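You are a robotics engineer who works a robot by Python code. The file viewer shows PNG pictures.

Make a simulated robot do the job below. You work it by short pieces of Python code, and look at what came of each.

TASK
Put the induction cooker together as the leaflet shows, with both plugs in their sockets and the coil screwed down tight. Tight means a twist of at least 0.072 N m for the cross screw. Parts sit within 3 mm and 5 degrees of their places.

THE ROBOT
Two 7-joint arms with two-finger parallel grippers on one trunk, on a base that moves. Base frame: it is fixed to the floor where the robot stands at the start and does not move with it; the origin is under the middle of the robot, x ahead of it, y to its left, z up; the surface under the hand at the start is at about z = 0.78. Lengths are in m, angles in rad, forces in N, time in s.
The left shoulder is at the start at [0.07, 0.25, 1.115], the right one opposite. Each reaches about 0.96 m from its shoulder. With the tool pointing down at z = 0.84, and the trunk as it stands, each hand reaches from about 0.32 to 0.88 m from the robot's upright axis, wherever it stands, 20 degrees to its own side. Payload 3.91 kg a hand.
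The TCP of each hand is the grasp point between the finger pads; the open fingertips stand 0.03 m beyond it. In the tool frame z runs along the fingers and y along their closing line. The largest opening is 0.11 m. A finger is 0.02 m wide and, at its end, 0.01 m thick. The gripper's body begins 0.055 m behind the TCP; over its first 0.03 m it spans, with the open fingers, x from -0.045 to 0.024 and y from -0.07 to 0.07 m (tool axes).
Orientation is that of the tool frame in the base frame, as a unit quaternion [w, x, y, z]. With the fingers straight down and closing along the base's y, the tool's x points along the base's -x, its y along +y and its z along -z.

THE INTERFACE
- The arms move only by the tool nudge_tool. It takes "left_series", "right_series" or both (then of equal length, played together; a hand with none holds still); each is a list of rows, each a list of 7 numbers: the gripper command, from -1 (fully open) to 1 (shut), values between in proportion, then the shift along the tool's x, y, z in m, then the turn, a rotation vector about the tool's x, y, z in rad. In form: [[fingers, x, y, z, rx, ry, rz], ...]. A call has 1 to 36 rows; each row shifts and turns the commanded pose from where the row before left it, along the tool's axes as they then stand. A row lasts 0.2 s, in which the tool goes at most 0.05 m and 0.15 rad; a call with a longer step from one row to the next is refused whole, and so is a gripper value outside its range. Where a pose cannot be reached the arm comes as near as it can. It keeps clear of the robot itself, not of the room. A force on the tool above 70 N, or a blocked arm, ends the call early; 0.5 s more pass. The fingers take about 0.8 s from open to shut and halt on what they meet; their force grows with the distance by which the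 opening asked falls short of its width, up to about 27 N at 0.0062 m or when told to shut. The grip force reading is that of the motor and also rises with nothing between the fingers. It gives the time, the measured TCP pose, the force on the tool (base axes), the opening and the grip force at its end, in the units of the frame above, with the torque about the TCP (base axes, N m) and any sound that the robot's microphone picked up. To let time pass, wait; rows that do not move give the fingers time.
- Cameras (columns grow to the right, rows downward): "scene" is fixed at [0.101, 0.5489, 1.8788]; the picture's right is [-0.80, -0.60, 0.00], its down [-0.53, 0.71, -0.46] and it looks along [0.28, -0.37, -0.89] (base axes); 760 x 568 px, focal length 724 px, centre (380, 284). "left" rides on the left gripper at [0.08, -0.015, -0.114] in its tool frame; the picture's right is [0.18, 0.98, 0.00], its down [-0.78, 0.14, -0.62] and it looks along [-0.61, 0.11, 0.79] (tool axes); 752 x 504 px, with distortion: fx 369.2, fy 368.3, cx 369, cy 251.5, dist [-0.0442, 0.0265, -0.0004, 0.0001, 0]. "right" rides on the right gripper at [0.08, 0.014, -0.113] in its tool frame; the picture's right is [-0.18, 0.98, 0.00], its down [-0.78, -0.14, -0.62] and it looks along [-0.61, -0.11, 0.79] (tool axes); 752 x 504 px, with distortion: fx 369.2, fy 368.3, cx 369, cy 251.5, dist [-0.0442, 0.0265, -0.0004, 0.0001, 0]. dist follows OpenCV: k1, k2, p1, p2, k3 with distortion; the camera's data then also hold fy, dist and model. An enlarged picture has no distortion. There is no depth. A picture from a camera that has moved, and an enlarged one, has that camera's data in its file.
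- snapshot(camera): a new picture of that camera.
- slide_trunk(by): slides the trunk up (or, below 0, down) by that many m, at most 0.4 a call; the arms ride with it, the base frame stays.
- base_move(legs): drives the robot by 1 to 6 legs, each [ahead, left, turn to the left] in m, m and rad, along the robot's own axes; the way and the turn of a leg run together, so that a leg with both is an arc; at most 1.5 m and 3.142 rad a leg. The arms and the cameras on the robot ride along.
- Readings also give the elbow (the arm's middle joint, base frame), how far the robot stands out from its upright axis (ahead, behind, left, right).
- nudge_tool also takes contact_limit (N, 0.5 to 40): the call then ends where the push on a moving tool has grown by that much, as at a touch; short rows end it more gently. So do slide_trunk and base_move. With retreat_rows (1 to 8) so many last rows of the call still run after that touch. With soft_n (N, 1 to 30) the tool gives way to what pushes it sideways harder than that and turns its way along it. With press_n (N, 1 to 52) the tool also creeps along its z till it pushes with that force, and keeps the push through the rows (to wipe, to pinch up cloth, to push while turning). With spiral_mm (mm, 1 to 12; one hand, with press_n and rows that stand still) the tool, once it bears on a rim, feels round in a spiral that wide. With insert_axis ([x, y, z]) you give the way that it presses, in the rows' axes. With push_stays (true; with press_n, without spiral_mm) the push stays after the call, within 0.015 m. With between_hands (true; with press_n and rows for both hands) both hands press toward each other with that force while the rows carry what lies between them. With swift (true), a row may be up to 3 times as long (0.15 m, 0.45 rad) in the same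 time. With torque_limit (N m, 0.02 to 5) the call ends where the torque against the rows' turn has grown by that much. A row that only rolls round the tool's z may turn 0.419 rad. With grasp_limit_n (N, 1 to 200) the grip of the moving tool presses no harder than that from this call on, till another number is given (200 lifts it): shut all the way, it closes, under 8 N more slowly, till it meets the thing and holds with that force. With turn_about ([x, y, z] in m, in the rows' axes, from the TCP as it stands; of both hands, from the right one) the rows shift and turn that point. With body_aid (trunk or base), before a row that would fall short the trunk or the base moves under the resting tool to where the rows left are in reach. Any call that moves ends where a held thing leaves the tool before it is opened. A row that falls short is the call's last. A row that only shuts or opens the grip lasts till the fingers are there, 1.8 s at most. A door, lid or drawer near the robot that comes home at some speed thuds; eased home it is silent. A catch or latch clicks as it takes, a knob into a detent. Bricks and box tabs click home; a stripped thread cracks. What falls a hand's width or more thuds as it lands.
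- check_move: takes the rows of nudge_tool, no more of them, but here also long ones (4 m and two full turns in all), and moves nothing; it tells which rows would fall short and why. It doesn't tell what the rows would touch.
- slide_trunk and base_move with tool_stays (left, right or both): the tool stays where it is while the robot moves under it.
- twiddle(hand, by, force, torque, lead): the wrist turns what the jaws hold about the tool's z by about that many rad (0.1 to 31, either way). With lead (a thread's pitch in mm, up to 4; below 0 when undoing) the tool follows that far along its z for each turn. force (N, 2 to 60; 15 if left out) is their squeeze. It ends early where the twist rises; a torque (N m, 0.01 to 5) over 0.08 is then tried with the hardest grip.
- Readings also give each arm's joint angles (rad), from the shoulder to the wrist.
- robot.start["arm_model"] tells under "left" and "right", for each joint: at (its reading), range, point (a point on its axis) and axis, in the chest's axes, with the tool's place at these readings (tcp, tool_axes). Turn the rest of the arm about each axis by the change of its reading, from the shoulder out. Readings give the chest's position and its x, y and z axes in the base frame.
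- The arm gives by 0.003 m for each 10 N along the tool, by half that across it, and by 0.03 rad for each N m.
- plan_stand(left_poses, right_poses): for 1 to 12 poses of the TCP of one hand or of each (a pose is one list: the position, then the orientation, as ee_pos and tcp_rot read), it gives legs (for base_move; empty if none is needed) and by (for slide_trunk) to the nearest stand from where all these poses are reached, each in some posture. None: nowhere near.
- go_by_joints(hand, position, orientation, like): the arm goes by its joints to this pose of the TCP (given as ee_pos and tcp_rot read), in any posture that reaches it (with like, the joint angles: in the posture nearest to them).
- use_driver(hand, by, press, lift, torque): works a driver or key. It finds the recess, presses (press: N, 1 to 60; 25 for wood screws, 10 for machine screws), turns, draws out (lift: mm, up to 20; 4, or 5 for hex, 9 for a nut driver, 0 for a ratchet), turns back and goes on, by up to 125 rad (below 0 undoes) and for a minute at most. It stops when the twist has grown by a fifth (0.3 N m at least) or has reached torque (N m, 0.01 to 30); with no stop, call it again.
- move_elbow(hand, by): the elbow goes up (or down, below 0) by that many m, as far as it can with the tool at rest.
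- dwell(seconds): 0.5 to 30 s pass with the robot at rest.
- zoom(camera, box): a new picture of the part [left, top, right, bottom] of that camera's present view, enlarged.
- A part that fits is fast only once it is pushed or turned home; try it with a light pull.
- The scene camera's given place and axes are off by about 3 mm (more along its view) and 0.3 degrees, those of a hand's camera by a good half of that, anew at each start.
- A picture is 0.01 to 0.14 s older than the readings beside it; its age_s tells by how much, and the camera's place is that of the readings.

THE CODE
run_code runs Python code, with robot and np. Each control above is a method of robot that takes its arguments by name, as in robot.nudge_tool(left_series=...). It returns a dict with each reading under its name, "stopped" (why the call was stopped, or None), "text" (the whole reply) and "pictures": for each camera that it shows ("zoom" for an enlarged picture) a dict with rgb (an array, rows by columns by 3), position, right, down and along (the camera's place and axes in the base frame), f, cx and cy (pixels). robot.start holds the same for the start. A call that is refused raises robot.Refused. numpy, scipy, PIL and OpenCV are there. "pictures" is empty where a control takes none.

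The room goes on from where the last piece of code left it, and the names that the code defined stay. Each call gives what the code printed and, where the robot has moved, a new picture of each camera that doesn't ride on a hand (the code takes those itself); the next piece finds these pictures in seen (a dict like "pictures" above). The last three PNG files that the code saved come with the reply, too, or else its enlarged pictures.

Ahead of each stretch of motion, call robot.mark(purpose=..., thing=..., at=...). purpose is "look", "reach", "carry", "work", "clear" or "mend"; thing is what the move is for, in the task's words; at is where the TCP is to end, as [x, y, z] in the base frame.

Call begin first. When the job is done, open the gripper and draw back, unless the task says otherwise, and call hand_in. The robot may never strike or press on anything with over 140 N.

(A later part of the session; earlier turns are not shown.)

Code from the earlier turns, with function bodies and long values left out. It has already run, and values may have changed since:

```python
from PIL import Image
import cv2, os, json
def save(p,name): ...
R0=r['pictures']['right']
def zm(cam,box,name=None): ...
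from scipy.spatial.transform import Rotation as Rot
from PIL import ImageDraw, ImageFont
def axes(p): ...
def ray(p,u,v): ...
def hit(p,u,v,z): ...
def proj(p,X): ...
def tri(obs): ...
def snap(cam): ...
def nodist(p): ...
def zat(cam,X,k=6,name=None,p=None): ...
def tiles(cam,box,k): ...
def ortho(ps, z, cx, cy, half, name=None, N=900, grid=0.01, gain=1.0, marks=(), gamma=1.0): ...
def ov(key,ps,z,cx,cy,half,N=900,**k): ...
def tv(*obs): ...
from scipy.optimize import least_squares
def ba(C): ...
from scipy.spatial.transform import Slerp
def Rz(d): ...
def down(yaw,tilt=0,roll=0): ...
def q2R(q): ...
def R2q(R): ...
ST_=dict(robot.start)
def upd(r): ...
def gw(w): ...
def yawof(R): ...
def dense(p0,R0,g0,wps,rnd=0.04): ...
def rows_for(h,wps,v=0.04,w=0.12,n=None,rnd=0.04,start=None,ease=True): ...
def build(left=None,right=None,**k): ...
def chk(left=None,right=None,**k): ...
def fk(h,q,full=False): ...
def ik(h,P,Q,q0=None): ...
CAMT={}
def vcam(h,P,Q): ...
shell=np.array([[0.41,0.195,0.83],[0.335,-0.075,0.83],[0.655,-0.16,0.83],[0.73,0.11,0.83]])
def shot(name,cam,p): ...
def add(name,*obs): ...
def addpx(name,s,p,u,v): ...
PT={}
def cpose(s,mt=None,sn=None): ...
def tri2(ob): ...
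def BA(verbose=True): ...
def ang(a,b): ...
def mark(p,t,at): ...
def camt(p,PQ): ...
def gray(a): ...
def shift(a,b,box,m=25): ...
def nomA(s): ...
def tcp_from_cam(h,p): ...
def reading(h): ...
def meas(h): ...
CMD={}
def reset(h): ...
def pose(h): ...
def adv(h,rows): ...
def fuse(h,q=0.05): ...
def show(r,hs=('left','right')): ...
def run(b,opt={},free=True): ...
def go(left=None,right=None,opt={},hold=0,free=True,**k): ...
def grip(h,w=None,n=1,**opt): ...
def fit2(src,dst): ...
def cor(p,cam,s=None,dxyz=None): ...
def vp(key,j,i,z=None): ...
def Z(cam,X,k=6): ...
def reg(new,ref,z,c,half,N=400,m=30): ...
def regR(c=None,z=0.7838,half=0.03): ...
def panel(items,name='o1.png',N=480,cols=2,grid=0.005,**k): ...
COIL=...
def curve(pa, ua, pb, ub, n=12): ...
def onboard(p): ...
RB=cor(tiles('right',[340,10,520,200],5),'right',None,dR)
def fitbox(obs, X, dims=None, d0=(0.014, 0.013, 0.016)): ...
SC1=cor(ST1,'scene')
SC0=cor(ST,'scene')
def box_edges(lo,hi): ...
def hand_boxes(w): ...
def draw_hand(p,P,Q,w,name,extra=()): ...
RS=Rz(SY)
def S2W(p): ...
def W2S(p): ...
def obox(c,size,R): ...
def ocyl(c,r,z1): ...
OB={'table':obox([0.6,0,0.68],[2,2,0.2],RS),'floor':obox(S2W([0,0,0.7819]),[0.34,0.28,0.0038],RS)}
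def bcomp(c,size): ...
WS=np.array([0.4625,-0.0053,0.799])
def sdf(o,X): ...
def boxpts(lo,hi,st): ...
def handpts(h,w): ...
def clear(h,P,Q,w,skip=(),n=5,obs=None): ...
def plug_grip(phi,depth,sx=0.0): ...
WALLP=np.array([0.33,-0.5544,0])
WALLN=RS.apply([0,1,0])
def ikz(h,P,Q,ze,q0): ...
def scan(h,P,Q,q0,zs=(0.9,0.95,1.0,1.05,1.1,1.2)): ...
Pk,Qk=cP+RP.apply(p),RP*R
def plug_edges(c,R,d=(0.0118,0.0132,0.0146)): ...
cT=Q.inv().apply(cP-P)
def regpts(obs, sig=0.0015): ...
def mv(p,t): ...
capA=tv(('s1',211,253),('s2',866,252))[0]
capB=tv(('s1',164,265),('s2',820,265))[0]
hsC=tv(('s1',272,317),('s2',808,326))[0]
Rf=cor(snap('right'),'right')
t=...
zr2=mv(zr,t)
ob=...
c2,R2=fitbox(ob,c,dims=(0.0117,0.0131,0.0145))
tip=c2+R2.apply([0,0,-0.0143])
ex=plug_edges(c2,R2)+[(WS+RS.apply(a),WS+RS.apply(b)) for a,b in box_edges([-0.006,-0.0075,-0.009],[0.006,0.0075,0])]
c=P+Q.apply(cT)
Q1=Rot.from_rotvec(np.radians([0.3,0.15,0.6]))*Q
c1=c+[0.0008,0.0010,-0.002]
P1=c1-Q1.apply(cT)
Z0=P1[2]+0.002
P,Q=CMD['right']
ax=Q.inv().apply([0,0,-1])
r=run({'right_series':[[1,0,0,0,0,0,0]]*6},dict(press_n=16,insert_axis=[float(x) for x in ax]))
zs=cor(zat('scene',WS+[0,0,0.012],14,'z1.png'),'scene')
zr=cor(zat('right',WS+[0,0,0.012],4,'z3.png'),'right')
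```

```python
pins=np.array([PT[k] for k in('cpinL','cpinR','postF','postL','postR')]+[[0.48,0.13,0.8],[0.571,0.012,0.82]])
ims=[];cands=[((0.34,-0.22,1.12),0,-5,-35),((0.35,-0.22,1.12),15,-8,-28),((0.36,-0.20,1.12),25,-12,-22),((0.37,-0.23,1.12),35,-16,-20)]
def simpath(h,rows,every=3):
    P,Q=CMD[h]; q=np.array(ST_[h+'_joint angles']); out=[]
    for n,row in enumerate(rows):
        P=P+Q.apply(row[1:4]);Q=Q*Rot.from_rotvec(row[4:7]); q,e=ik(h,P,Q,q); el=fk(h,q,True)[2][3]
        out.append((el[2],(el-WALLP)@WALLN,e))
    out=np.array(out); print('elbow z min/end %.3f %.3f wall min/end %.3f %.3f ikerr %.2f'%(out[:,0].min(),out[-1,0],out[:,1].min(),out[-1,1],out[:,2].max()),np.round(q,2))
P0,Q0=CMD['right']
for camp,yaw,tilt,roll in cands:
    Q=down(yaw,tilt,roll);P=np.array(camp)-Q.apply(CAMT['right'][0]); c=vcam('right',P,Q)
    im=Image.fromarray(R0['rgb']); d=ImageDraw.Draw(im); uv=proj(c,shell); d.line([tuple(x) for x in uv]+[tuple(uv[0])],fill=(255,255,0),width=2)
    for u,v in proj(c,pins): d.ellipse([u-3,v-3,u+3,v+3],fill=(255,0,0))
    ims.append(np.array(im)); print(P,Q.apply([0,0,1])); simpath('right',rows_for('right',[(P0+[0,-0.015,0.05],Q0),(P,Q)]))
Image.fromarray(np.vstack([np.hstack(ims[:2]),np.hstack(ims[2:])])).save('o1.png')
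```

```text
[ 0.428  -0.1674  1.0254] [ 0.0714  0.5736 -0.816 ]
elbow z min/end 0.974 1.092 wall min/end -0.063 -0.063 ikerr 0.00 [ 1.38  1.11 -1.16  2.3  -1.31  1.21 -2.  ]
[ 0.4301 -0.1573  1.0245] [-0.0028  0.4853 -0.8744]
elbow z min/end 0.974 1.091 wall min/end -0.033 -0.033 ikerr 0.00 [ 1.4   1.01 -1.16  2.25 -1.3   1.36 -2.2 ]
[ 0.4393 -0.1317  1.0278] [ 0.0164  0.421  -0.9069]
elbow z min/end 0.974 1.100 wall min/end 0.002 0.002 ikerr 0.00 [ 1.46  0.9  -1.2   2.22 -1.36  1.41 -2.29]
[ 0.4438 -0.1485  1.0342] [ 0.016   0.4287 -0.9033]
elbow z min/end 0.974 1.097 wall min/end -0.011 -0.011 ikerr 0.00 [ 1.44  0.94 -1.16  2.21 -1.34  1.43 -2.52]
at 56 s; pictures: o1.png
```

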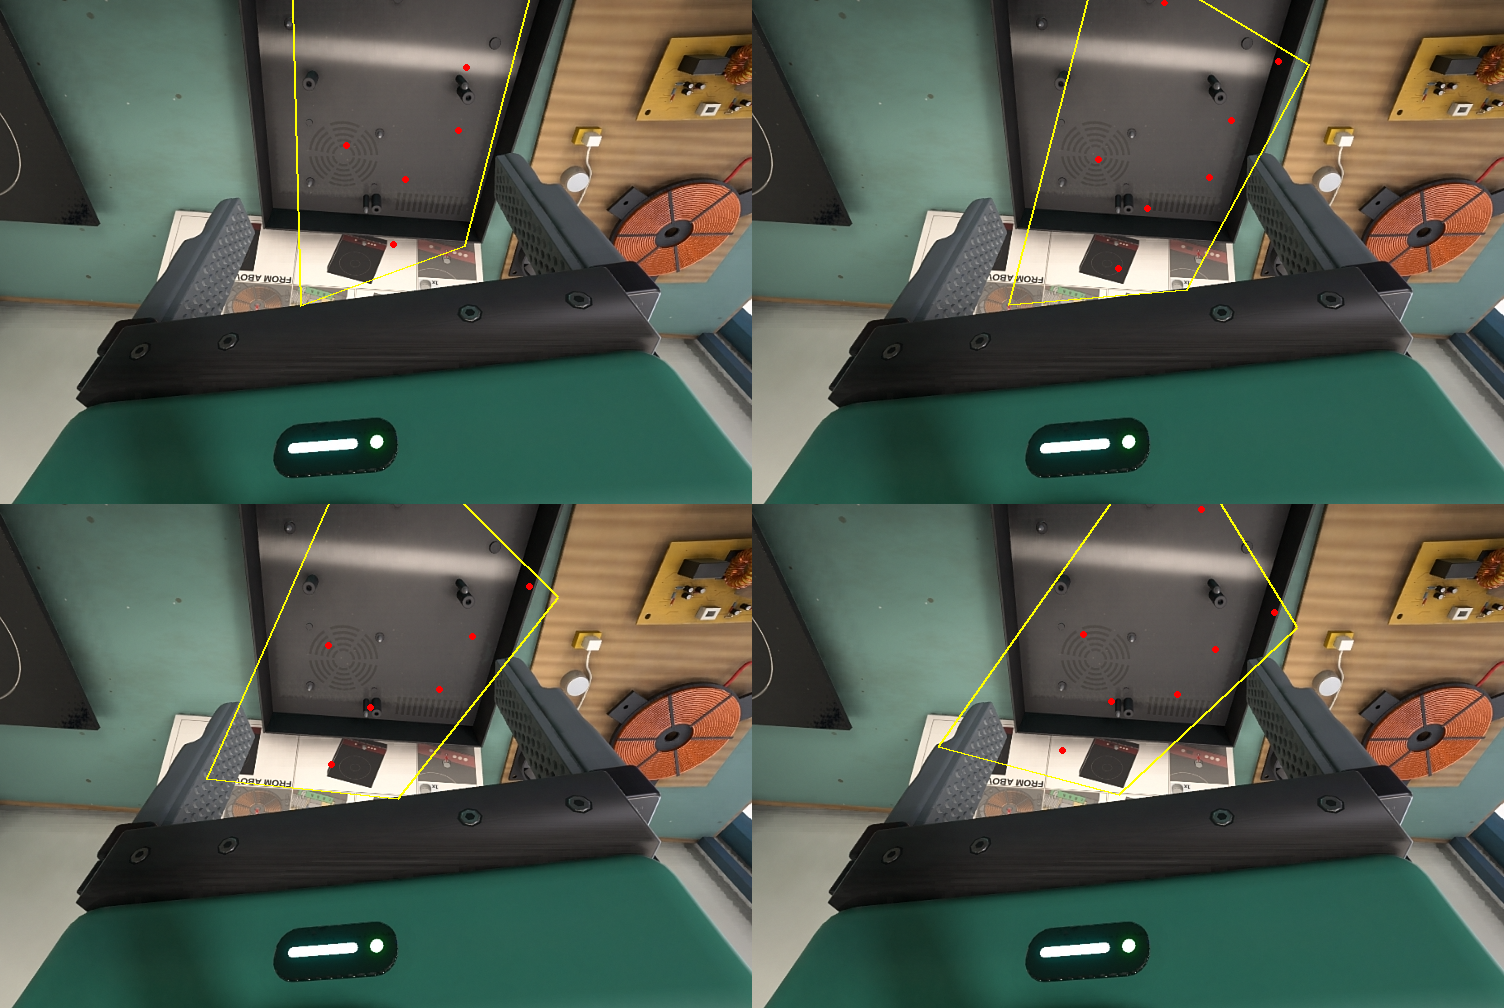

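```python
mask=np.zeros((504,752),np.uint8)
cv2.fillPoly(mask,[np.array([(0,504),(0,330),(130,320),(215,200),(240,195),(256,232),(225,315),(520,275),(495,205),(495,152),(520,150),(565,190),(625,262),(752,262),(752,504)])],1)
dt=cv2.distanceTransform(np.pad(1-mask,1),cv2.DIST_L2,5)[1:-1,1:-1]
def vis(c,X):
    uv=proj(c,X); return np.array([dt[int(v),int(u)] if 0<=u<752 and 0<=v<504 else 0 for u,v in uv])
def wall_est(P,Q):
    W=P-0.19*Q.apply([0,0,1]); S=np.array([0.068,-0.251,1.12]); d=np.linalg.norm(W-S); a,b=0.4,0.405
    x=(a*a-b*b+d*d)/(2*d); r=np.sqrt(max(a*a-x*x,0)); u=(W-S)/d; n=WALLN-u*(u@WALLN)
    return (S+u*x-WALLP)@WALLN-r*np.linalg.norm(n)
print(wall_est(np.array([0.4459,-0.1567,1.0545]),q2R([0.071,-0.387,0.906,0.158])),wall_est(Pk,Qk))
res=[]
for x in(0.42,0.45,0.48,0.51):
  for y in(-0.16,-0.13,-0.10):
    for z in(1.04,1.08,1.12):
      for yaw in(20,35,50):
        for tilt in(-15,-5,5):
          for roll in(-15,-5,5):
            Q=down(yaw,tilt,roll);P=np.array([x,y,z]); w=wall_est(P,Q)
            if w<0.03: continue
            v=vis(vcam('right',P,Q),pins); res.append(((v>10).sum(),round(w,3),x,y,z,yaw,tilt,roll,np.round(v)))
res.sort(key=lambda r:(-r[0],r[3],-r[1])); [print(r) for r in res[:15]]
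```

```text
-0.04568986886050286 -0.0014596963836794319
(np.int64(7), np.float64(0.037), 0.48, -0.13, 1.12, 35, 5, -15, array([ 15.,  48.,  29.,  49., 121.,  14.,  75.], dtype=float32))
(np.int64(7), np.float64(0.034), 0.51, -0.13, 1.12, 50, -5, -15, array([ 21.,  12.,  45.,  80.,  96.,  40., 113.], dtype=float32))
(np.int64(7), np.float64(0.031), 0.51, -0.13, 1.08, 50, -5, -15, array([ 11.,  18.,  46.,  68., 107.,  26., 108.], dtype=float32))
(np.int64(7), np.float64(0.063), 0.45, -0.1, 1.12, 50, 5, -15, array([20., 95., 25., 37., 71., 64., 59.], dtype=float32))
(np.int64(7), np.float64(0.062), 0.48, -0.1, 1.12, 35, 5, -15, array([ 23.,  35.,  37.,  66., 104.,  32.,  84.], dtype=float32))
(np.int64(7), np.float64(0.059), 0.48, -0.1, 1.08, 35, 5, -15, array([ 18.,  34.,  20.,  57., 104.,  17.,  70.], dtype=float32))
(np.int64(7), np.float64(0.053), 0.42, -0.1, 1.12, 50, 5, -15, array([ 37., 109.,  10.,  23.,  50.,  49.,  44.], dtype=float32))
(np.int64(7), np.float64(0.045), 0.48, -0.1, 1.12, 50, -5, -15, array([ 21.,  17.,  13.,  98., 102.,  68.,  80.], dtype=float32))
(np.int64(7), np.float64(0.038), 0.45, -0.1, 1.12, 20, 5, -15, array([ 54.,  34.,  24.,  45., 100.,  22.,  78.], dtype=float32))
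(np.int64(7), np.float64(0.034), 0.42, -0.1, 1.12, 35, -5, -5, array([ 25.,  30.,  61.,  55., 122.,  16.,  98.], dtype=float32))
(np.int64(6), np.float64(0.045), 0.51, -0.16, 1.12, 50, 5, -5, array([15., 75., 37., 24., 74.,  0., 65.], dtype=float32))
(np.int64(6), np.float64(0.043), 0.48, -0.16, 1.12, 35, 5, 5, array([74., 50., 24.,  0., 27., 26., 16.], dtype=float32))
(np.int64(6), np.float64(0.042), 0.51, -0.16, 1.08, 50, 5, -5, array([21., 75., 20., 19., 67.,  0., 49.], dtype=float32))
(np.int64(6), np.float64(0.04), 0.51, -0.16, 1.12, 35, 5, -5, array([85., 23., 40.,  0., 65., 15., 40.], dtype=float32))
(np.int64(6), np.float64(0.04), 0.51, -0.16, 1.12, 50, 5, -15, array([  0.,  72.,  31.,  43., 118.,  16.,  65.], dtype=float32))
at 56 s; pictures: none, as the robot has not moved
```

```python
Ppark,Rpark=np.array([0.47,-0.135,1.09]),down(42,-2,-14); print(wall_est(Ppark,Rpark),vis(vcam('right',Ppark,Rpark),pins))
wr=[(P0+[0,-0.012,0.05],Q0,gw(0.03)),([0.48,-0.08,0.98],Slerp([0,1],Rot.concatenate([Q0,Rpark]))(0.45),gw(0.07)),(Ppark,Rpark,-1)]
simpath('right',rows_for('right',wr)); chk(right=wr)
L6=snap('left'); LT6=cor(tiles('left',[0,30,620,260],4),'left'); shot('L6','left',L6)
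panel([('w7',LT6,0.8018,[0.50,0.42],0.11,[PT['shaft'],PT['cb_hL']])],name='o2.png',N=1100,cols=1)
panel([('w8',LT6,0.8,[0.468,0.265],0.05,[]),('w9',SC0,0.8,[0.468,0.265],0.05,[])],name='o1.png',N=650,cols=2)
```

```text
0.014465455425261786 [  4.9969  46.      42.      62.7566 120.6326  22.      81.    ]
elbow z min/end 0.974 1.120 wall min/end 0.024 0.075 ikerr 0.00 [ 1.54  0.69 -1.1   1.97 -1.22  1.83 -2.51]
rows 25
every row is in reach
at 56 s; pictures: scene, o2.png, o1.png
```

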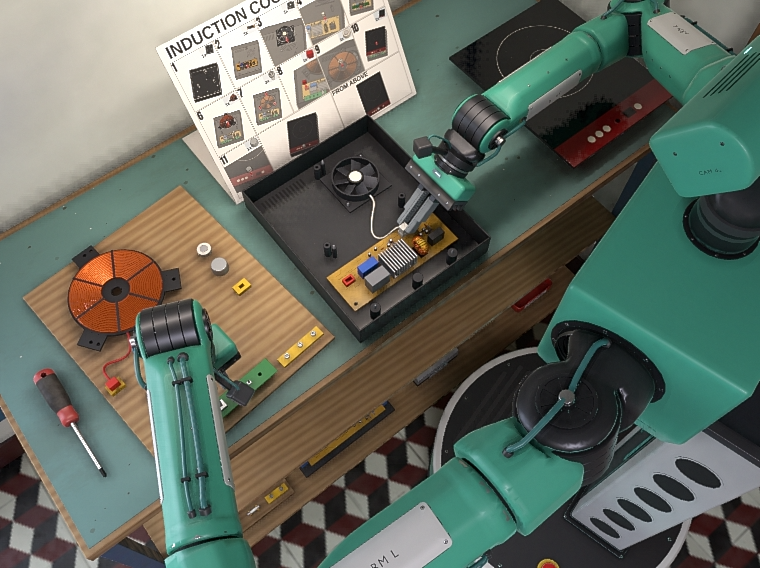

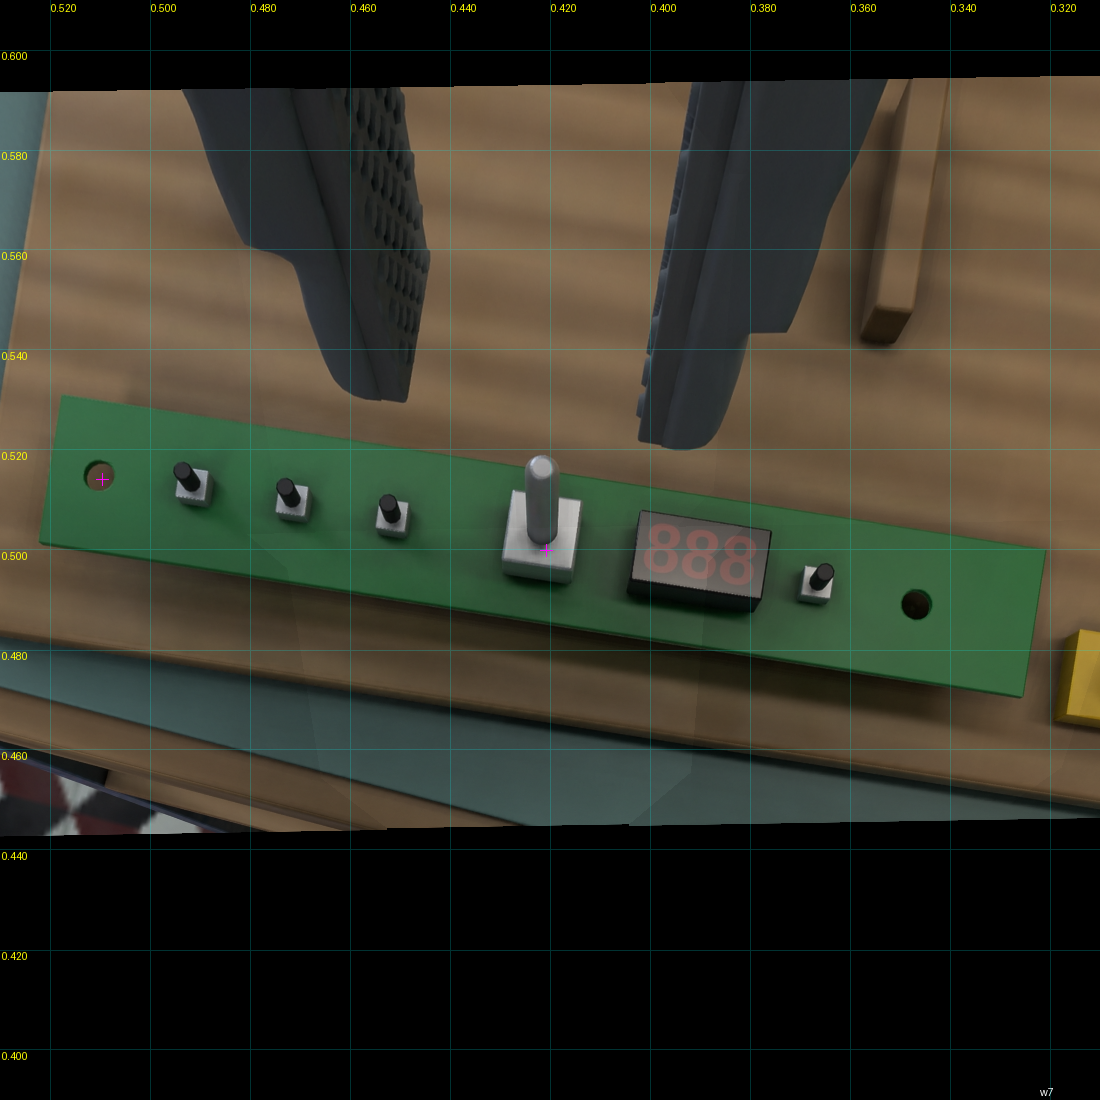

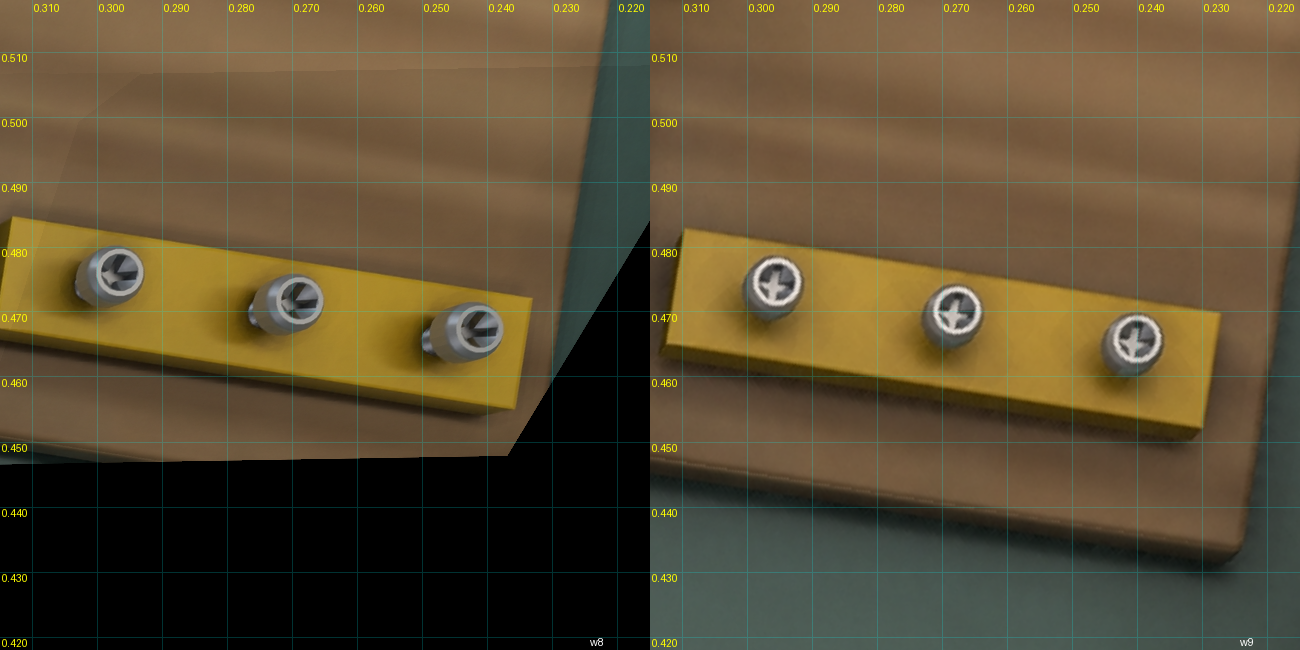

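```python
cbL=vp('w7',99,475)+[-0.0008,-0.0005,0];cbR=vp('w7',916,604)+[-0.0008,-0.0005,0]
mark('clear','fan plug',Ppark)
r=grip('right',0.02); reset('right'); P0,Q0=CMD['right']
wr=[(P0+[0,-0.012,0.05],Q0,gw(0.03)),([0.48,-0.08,0.98],Slerp([0,1],Rot.concatenate([Q0,Rpark]))(0.45),gw(0.07)),(Ppark,Rpark,-1)]
r=go(right=wr); print((np.array(r['right_elbow'])-WALLP)@WALLN)
Gc=np.array([0.5,0.4210,0.8425]); mark('reach','control board',Gc)
r=go(left=[(Gc,down(-8.9),gw(0.016))],v=0.025)
save(snap('left'),'l.png'); save(snap('right'),'r.png')
```

```text
t 57.0 stopped: None
right read [ 0.4577 -0.0286  0.8307] cmd [ 0.4576 -0.0294  0.8297] yaw -103.97/-104.08 z [ 0.1619  0.6652 -0.7289] F [0.1, 0.4, -0.3] T [-0.05, 0.0, 0.0] w 0.0198 g 0.0 elb [0.3308, -0.5161, 0.9665]
right joints allow a turn about the tool's z of: [3.665, -4.363]|left_mean force: [-0.06, -0.23, 0.07]|right_mean force: [-0.2, 0.39, -0.21]
!! large residual right [ 0.0017  0.0044 -0.0054] [-0.0149  0.0067 -0.0015]
t 62.3 stopped: None
right read [ 0.471  -0.1304  1.0846] cmd [ 0.471  -0.1324  1.0868] yaw 41.99/41.96 z [-0.1425  0.1876 -0.9719] F [-0.6, 0.0, 0.0] T [0.0, 0.01, 0.0] w 0.11 g 0.1 elb [0.3916, -0.4916, 1.1274]
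right joints allow a turn about the tool's z of: [6.109, -0.524]
0.07646715220078368
t 63.6 stopped: None
left read [0.4993 0.42   0.8442] cmd [0.4998 0.4208 0.8425] yaw -9.18/-9.02 z [ 0.0023  0.0038 -1.    ] F [0.2, 0.1, 0.2] T [0.04, 0.01, -0.03] w 0.0158 g 0.0 elb [0.1917, 0.6282, 1.0838]
left joints allow a turn about the tool's z of: [3.491, -2.443]
at 64 s; pictures: scene, l.png, r.png
```

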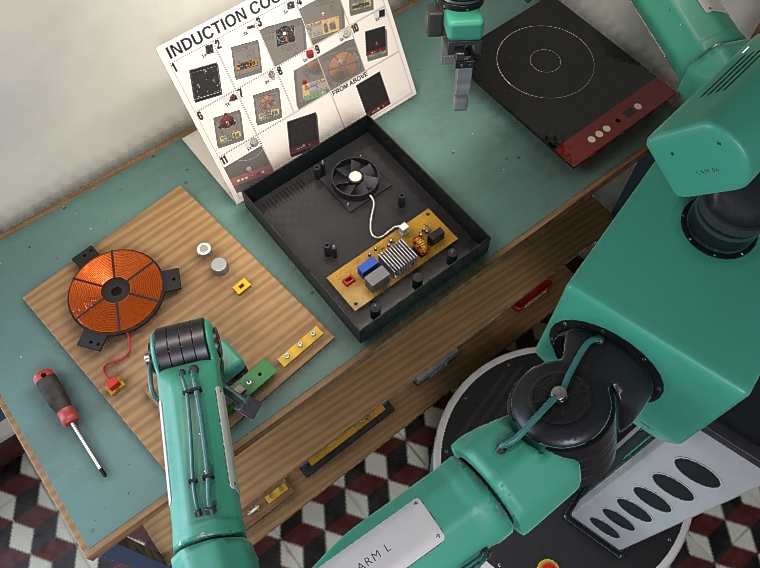

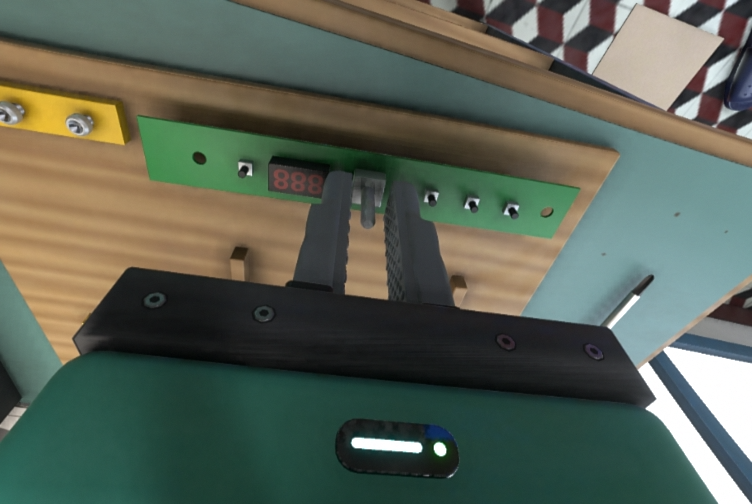

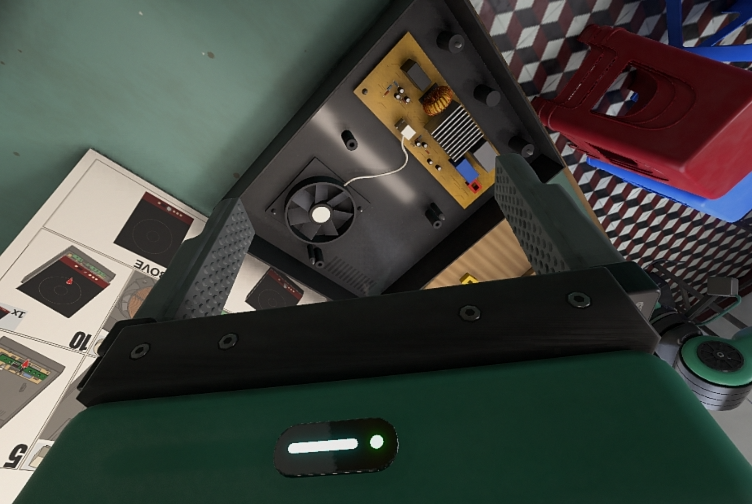

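```python
reset('right')
r=grip('left',None)
Pg,Qg=CMD['left']; Rm,tm=fit2([cbL,cbR],[PT['cpinL'],PT['cpinR']]); Pt=Rm.apply(Pg)+tm; Qt=down(yawof(Rm*Qg)); print(Pt,yawof(Qt))
LG=cor(snap('left'),'left')
mark('carry','control board',Pt+[0,0,0.0147])
wp=[(Pg+[0,0,0.06],Qg),([Pt[0],Pt[1],Pg[2]+0.06],Qt),(Pt+[0,0,0.0325],Qt)]
c=chk(left=wp,rnd=0.025)
if 'every row' in c['text']:
    r=go(left=wp,rnd=0.025)
    save(snap('left'),'l.png');save(snap('right'),'r.png')
```

```text
t 64.1 stopped: None
left read [0.4992 0.4202 0.8441] cmd [0.4998 0.4208 0.8425] yaw -9.18/-9.02 z [ 0.0002  0.002  -1.    ] F [-0.7, 0.8, 0.4] T [-0.06, 0.02, 0.0] w 0.0046 g 27.1 elb [0.1917, 0.6282, 1.0838]
left joints allow a turn about the tool's z of: [3.491, -2.443]|left_mean force: [-0.19, -0.25, 0.48]|right_mean force: [0.53, -0.18, 0.27]
[0.3853 0.0613 0.8425] -14.742581334131353
rows 14
every row is in reach
t 68.1 stopped: None
left read [0.3849 0.0602 0.8757] cmd [0.3859 0.0613 0.8753] yaw -14.95/-14.81 z [-0.0042 -0.0015 -1.    ] F [0.7, -0.4, 0.4] T [-0.03, 0.02, -0.03] w 0.0046 g 27.6 elb [0.4183, 0.4289, 1.0386]
left joints allow a turn about the tool's z of: [4.363, -1.571]
at 68 s; pictures: scene, l.png, r.png
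```

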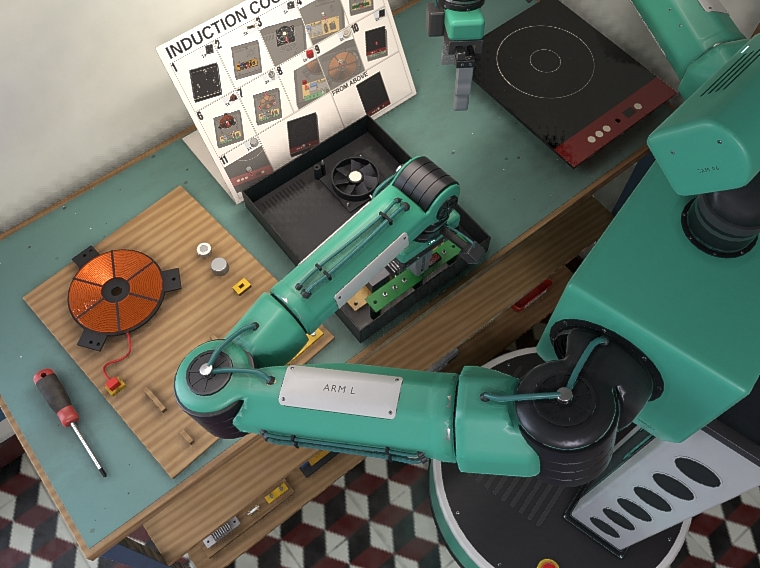

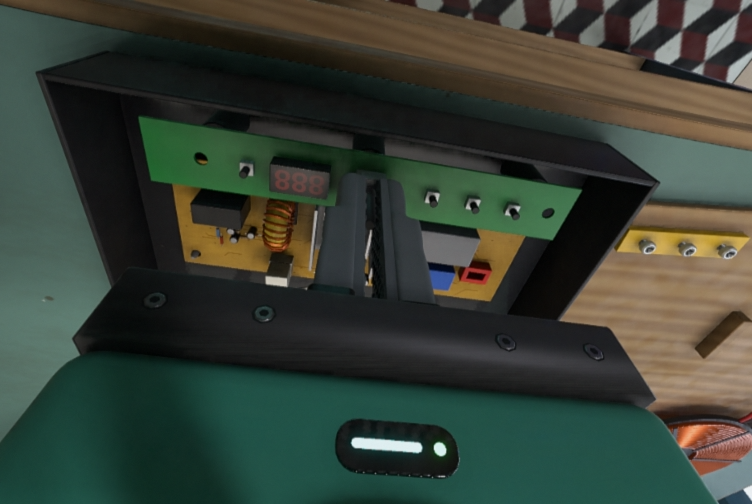

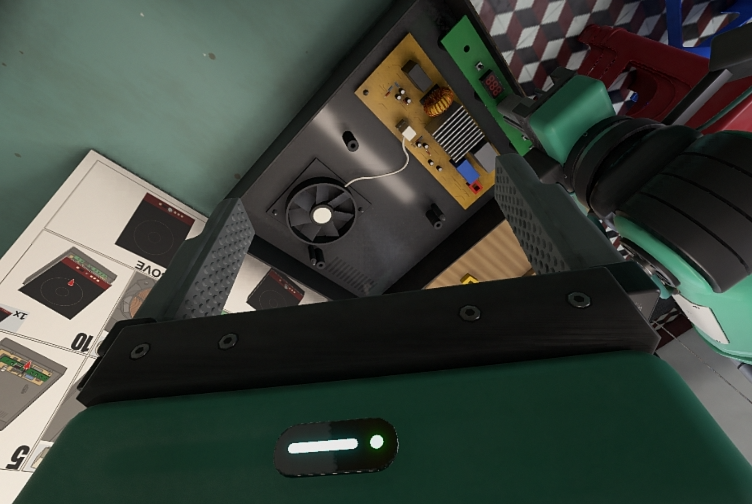

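```python
zb=CMD['left'][0][2]-(Pg[2]-0.8018); print(zb)
hL=np.r_[PT['cpinL'][:2],zb];hR=np.r_[PT['cpinR'][:2],zb]; pR=PT['postR'];pL=PT['postL']; mR=PT['mpinR']
dR,q=reg(Z('right',[0.44,-0.035,0.79],5),RB,0.7902,[0.447,-0.045],0.018); print(dR,q)
dS,q=reg(Z('scene',PT['postF'],6),SC1,0.814,PT['postF'],0.018); print('shell shift in scene',-dS,q)
ZR=lambda X,k=6: cor(zat('right',X,k),'right',None,dR)
panel([('p1',Z('scene',hL),zb,hL,0.015,[hL]),('p2',Z('scene',hR),zb,hR,0.015,[hR]),('p3',ZR(hR),zb,hR,0.015,[hR]),
('p4',ZR(hL),zb,hL,0.015,[hL]),('p5',ZR(pR),pR[2],pR,0.015,[pR]),('p6',ZR(pL),pL[2],pL,0.015,[pL])],cols=3,N=420,gamma=0.6)
```

```text
0.8345575538353311
[-0.0023 -0.0001  0.    ] 0.94
shell shift in scene [ 0.0001 -0.     -0.    ] 0.98
at 68 s; pictures: o1.png
```

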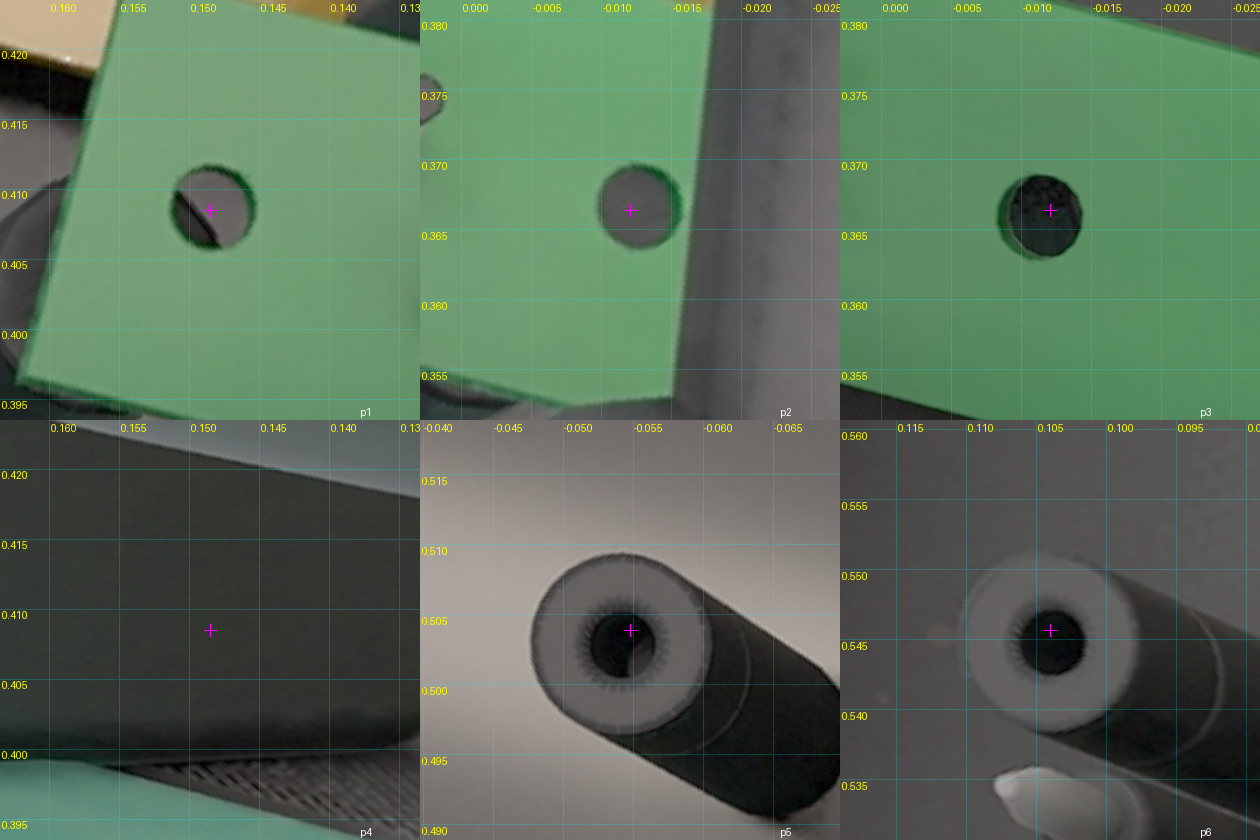

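```python
P,Q=CMD['left']; P1=P+[0,0.0002,-0.005]; Z0=P[2]
r=go(left=[(P1+[0,0,-0.018],Q)],v=0.004,opt=dict(contact_limit=8)); print('sunk',Z0-CMD['left'][0][2])
zb=0.8165; hL=np.r_[PT['cpinL'][:2],zb];hR=np.r_[PT['cpinR'][:2],zb]
panel([('p1',Z('scene',hL),zb,hL,0.015,[hL]),('p2',Z('scene',hR),zb,hR,0.015,[hR]),('p3',ZR(hR),zb,hR,0.015,[hR])],cols=3,N=420,gamma=0.6); save(snap('left'),'l.png')
```

```text
t 70.2 stopped: stopped in row 8 (left hand): the force on the tool changed by as much as was asked; the commanded pose now lies on the row's line, as far along as the tool got
left read [0.3848 0.0603 0.8589] cmd [0.3853 0.0619 0.8584] yaw -14.82/-14.73 z [ 0.002  -0.0003 -1.    ] F [2.0, -0.8, -0.6] T [0.01, -0.09, 0.0] w 0.0046 g 27.0 elb [0.4159, 0.4298, 1.0273]
left joints allow a turn about the tool's z of: [4.538, -1.571]|stopped in row 8 (left hand): the force on the tool changed by as much as was asked; the commanded pose now lies on the row's line, as far along as the tool got
sunk 0.01687353928225377
at 70 s; pictures: scene, o1.png, l.png
```

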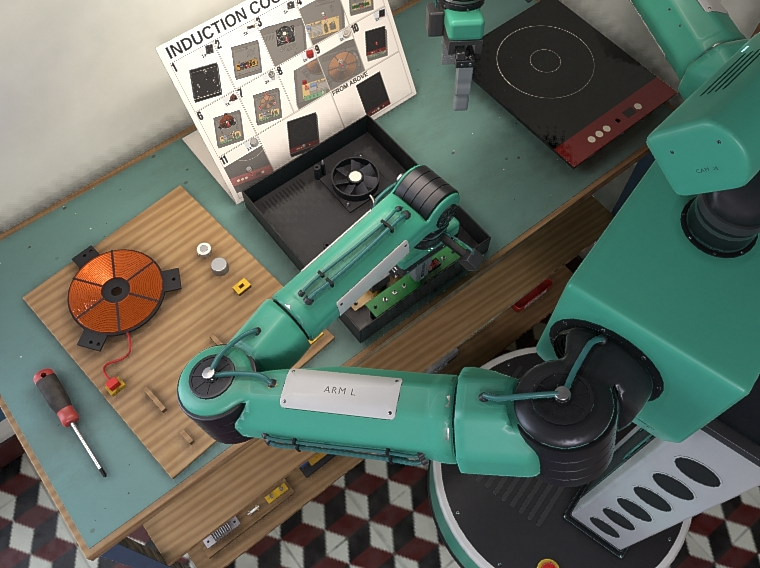

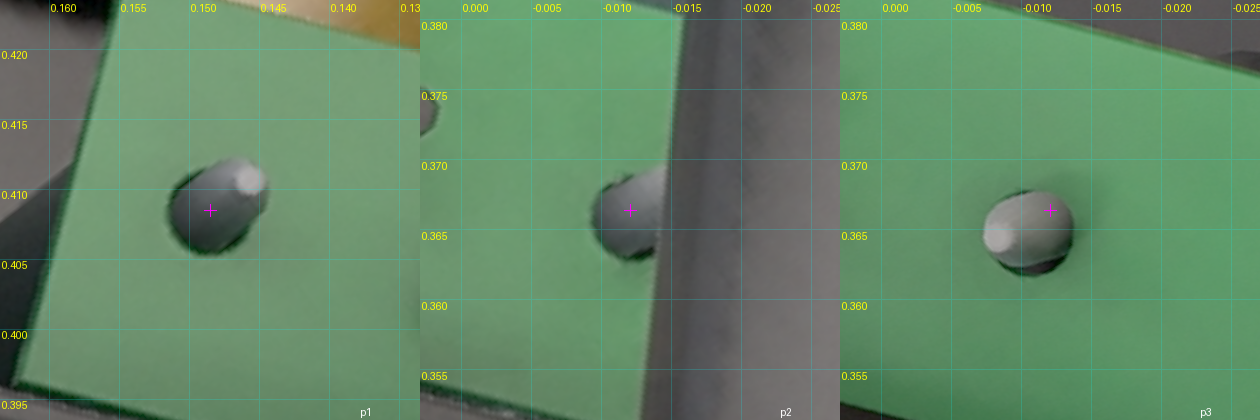

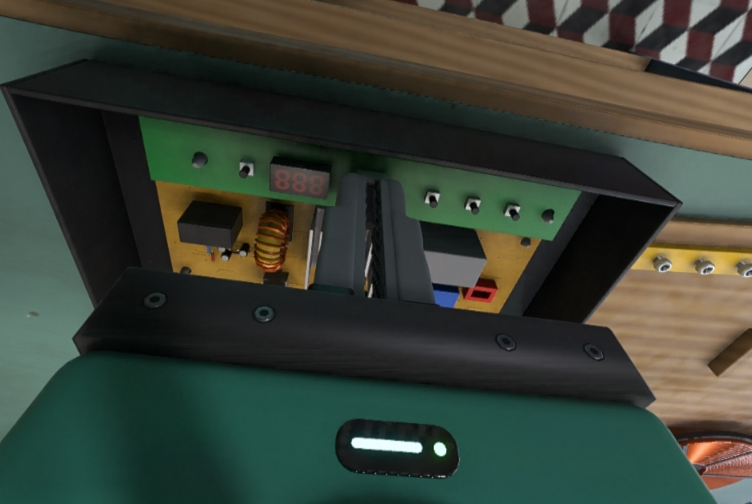

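```python
OB['cb']=obox([0.3858,0.0616,0.8157],[0.03,0.197,0.002],RS); OB['shaft']=ocyl([0.3858,0.0616],0.003,0.851)
cc=np.mean([COIL[k] for k in('sF','sL','sR')],0); cyaw=ang(cc,COIL['sF']); print(cc,cyaw,ang(COIL['sR'],COIL['sL'])-90)
cyaw=-9.05
Gk=np.array([cc[0],cc[1],0.8325])+Rz(cyaw).apply([-0.0489,0,0]); print(Gk)
P,Q=CMD['left']; mark('clear','control board',P+[0,0,0.05])
r=grip('left',0.018)
mark('reach','coil',Gk)
wp=[(P+[0,0,0.055],Q,gw(0.018)),(Gk+[-0.02,-0.02,0.085],down(cyaw-86),gw(0.062)),(Gk+[0,0,0.02],down(cyaw-90))]
c=chk(left=wp)
if 'every row' in c['text']:
    r=go(left=wp); save(snap('left'),'l.png')
    LT7=cor(tiles('left',[0,0,752,300],3),'left')
    panel([('r3',LT7,0.8025,[0.775,0.38],0.125,list(COIL.values()))],name='o2.png',N=1000,cols=1,gamma=0.7)
```

```text
[0.7748 0.3789 0.8025] -9.024832322101133 -9.017955544927432
[0.7265 0.3866 0.8325]
t 71.3 stopped: None
left read [0.3848 0.0618 0.8591] cmd [0.3853 0.0619 0.8584] yaw -14.82/-14.73 z [ 0.  0. -1.] F [-0.9, 0.5, 1.4] T [0.0, -0.03, 0.0] w 0.0187 g 0.0 elb [0.4141, 0.4312, 1.0298]
left joints allow a turn about the tool's z of: [4.538, -1.571]|left_mean force: [1.19, -0.11, -0.08]|right_mean force: [0.12, -0.02, 0.15]
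rows 17
every row is in reach
t 75.6 stopped: None
left read [0.7246 0.3842 0.8542] cmd [0.7263 0.3859 0.8528] yaw -99.08/-99.05 z [-0.0028  0.0002 -1.    ] F [0.1, -0.1, -0.3] T [-0.01, -0.01, 0.0] w 0.0616 g 0.1 elb [0.3733, 0.5068, 1.0661]
left joints allow a turn about the tool's z of: [1.571, -4.363]
at 76 s; pictures: scene, l.png, o2.png
```

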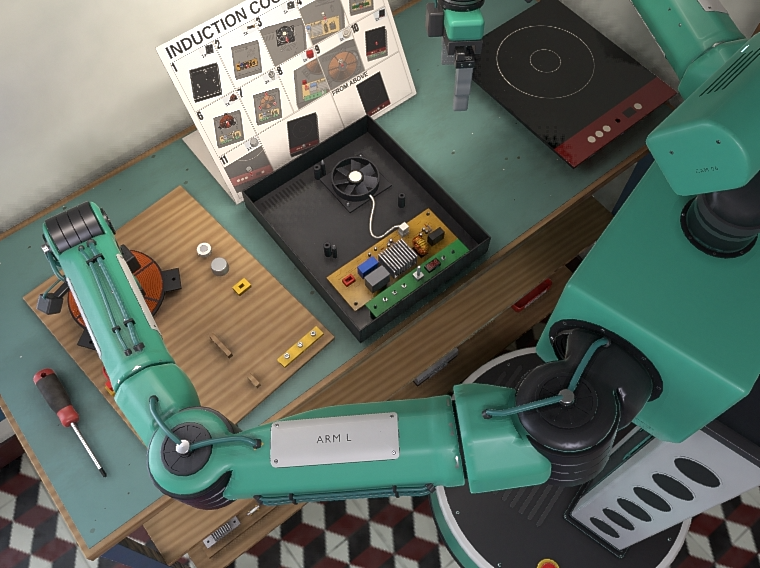

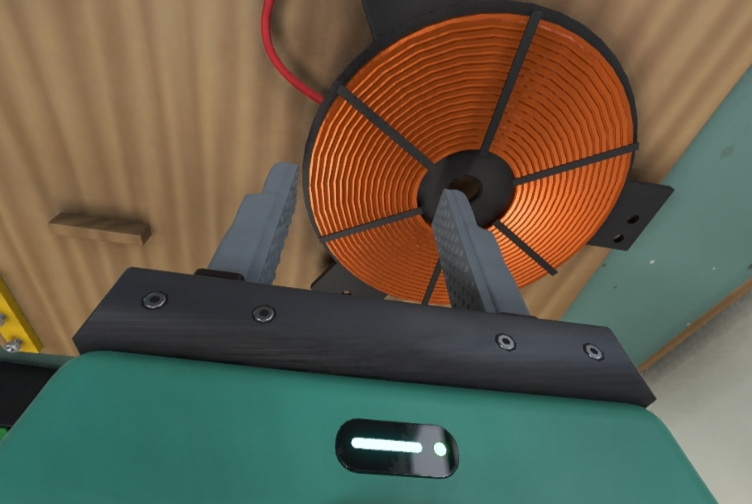

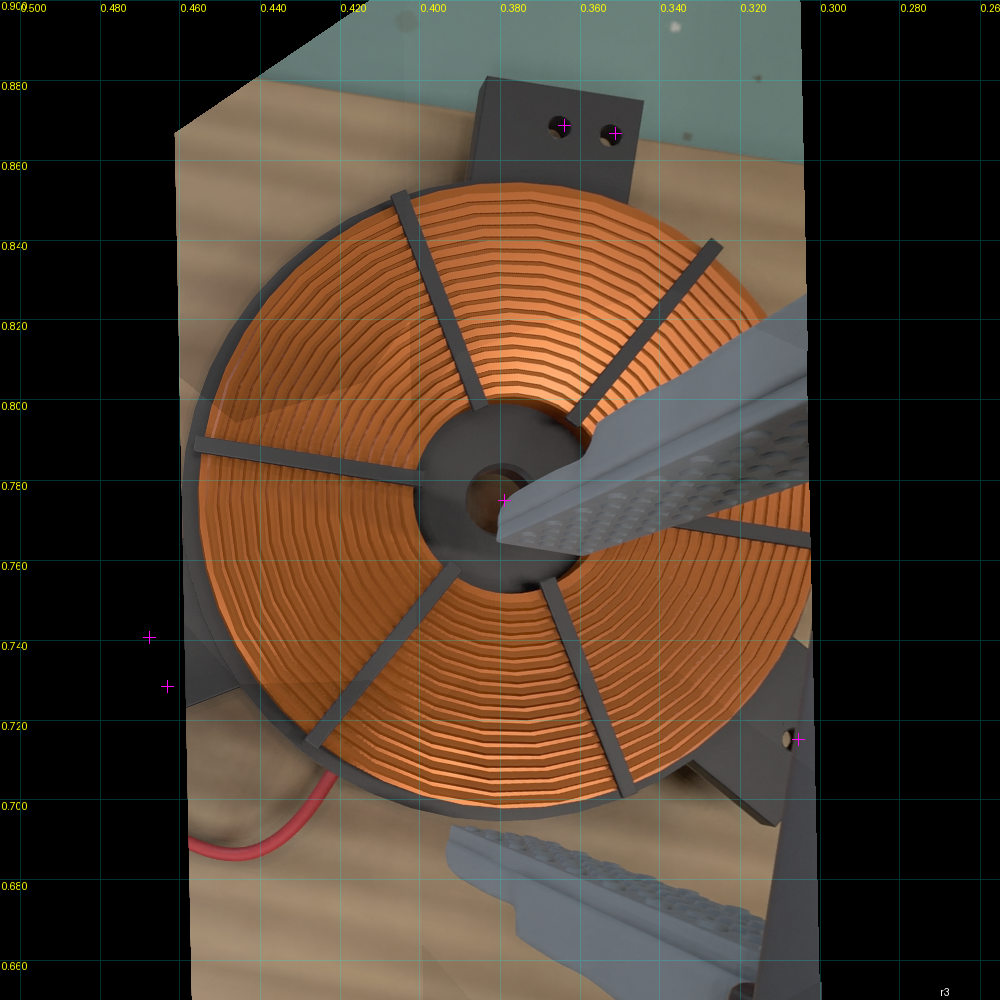

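```python
r=go(left=[([Gk[0]+0.0002,Gk[1],0.829],down(cyaw-90))],v=0.004,opt=dict(contact_limit=3))
save(snap('left'),'l.png')
```

```text
t 77.6 stopped: stopped in row 7 (left hand): the force on the tool changed by as much as was asked; the commanded pose now lies on the row's line, as far along as the tool got
left read [0.7251 0.3858 0.8346] cmd [0.7258 0.3858 0.8342] yaw -99.08/-99.00 z [-0.0028  0.0002 -1.    ] F [-0.8, -0.4, 0.9] T [0.02, -0.04, 0.0] w 0.0613 g 0.0 elb [0.3726, 0.5037, 1.058]
left joints allow a turn about the tool's z of: [1.571, -4.363]|stopped in row 7 (left hand): the force on the tool changed by as much as was asked; the commanded pose now lies on the row's line, as far along as the tool got
at 78 s; pictures: scene, l.png
```

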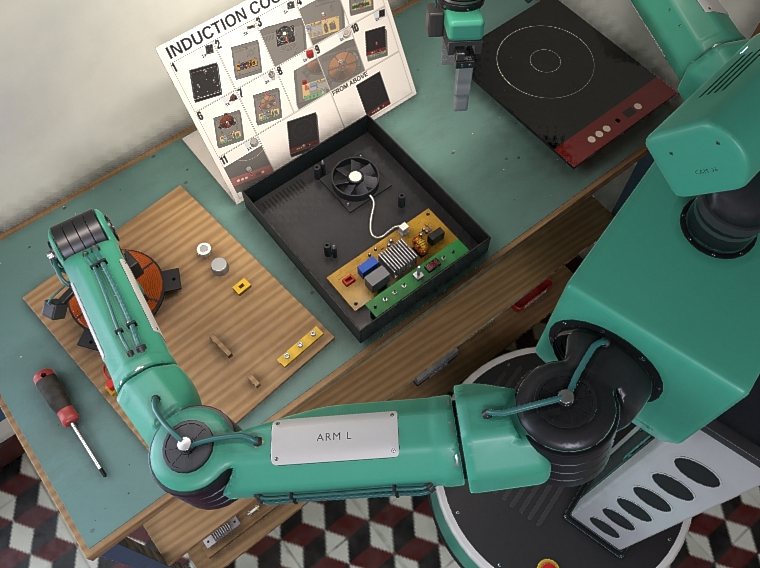

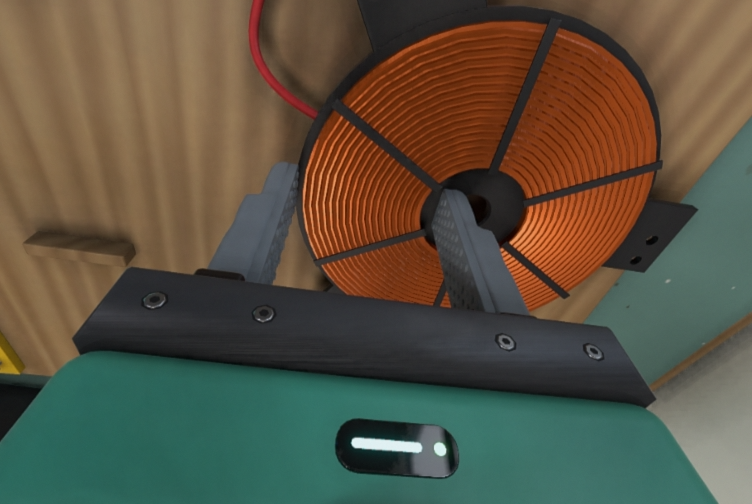

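```python
zat('left',CMD['left'][0]+[0,0,-0.03],3,'z1.png')
r=grip('left',None)
zat('left',CMD['left'][0]+[0,0,-0.03],3,'z2.png'); LG=snap('left')
```

```text
t 78.5 stopped: None
left read [0.7255 0.3854 0.8348] cmd [0.7258 0.3858 0.8342] yaw -98.92/-99.00 z [-0.0028  0.0002 -1.    ] F [-1.9, 0.4, 1.4] T [0.01, 0.05, 0.06] w 0.0534 g 26.4 elb [0.3726, 0.5037, 1.058]
left joints allow a turn about the tool's z of: [1.571, -4.363]|left_mean force: [-0.56, 0.75, 1.12]|right_mean force: [0.04, -0.09, 0.21]
at 79 s; pictures: scene, z1.png, z2.png
```

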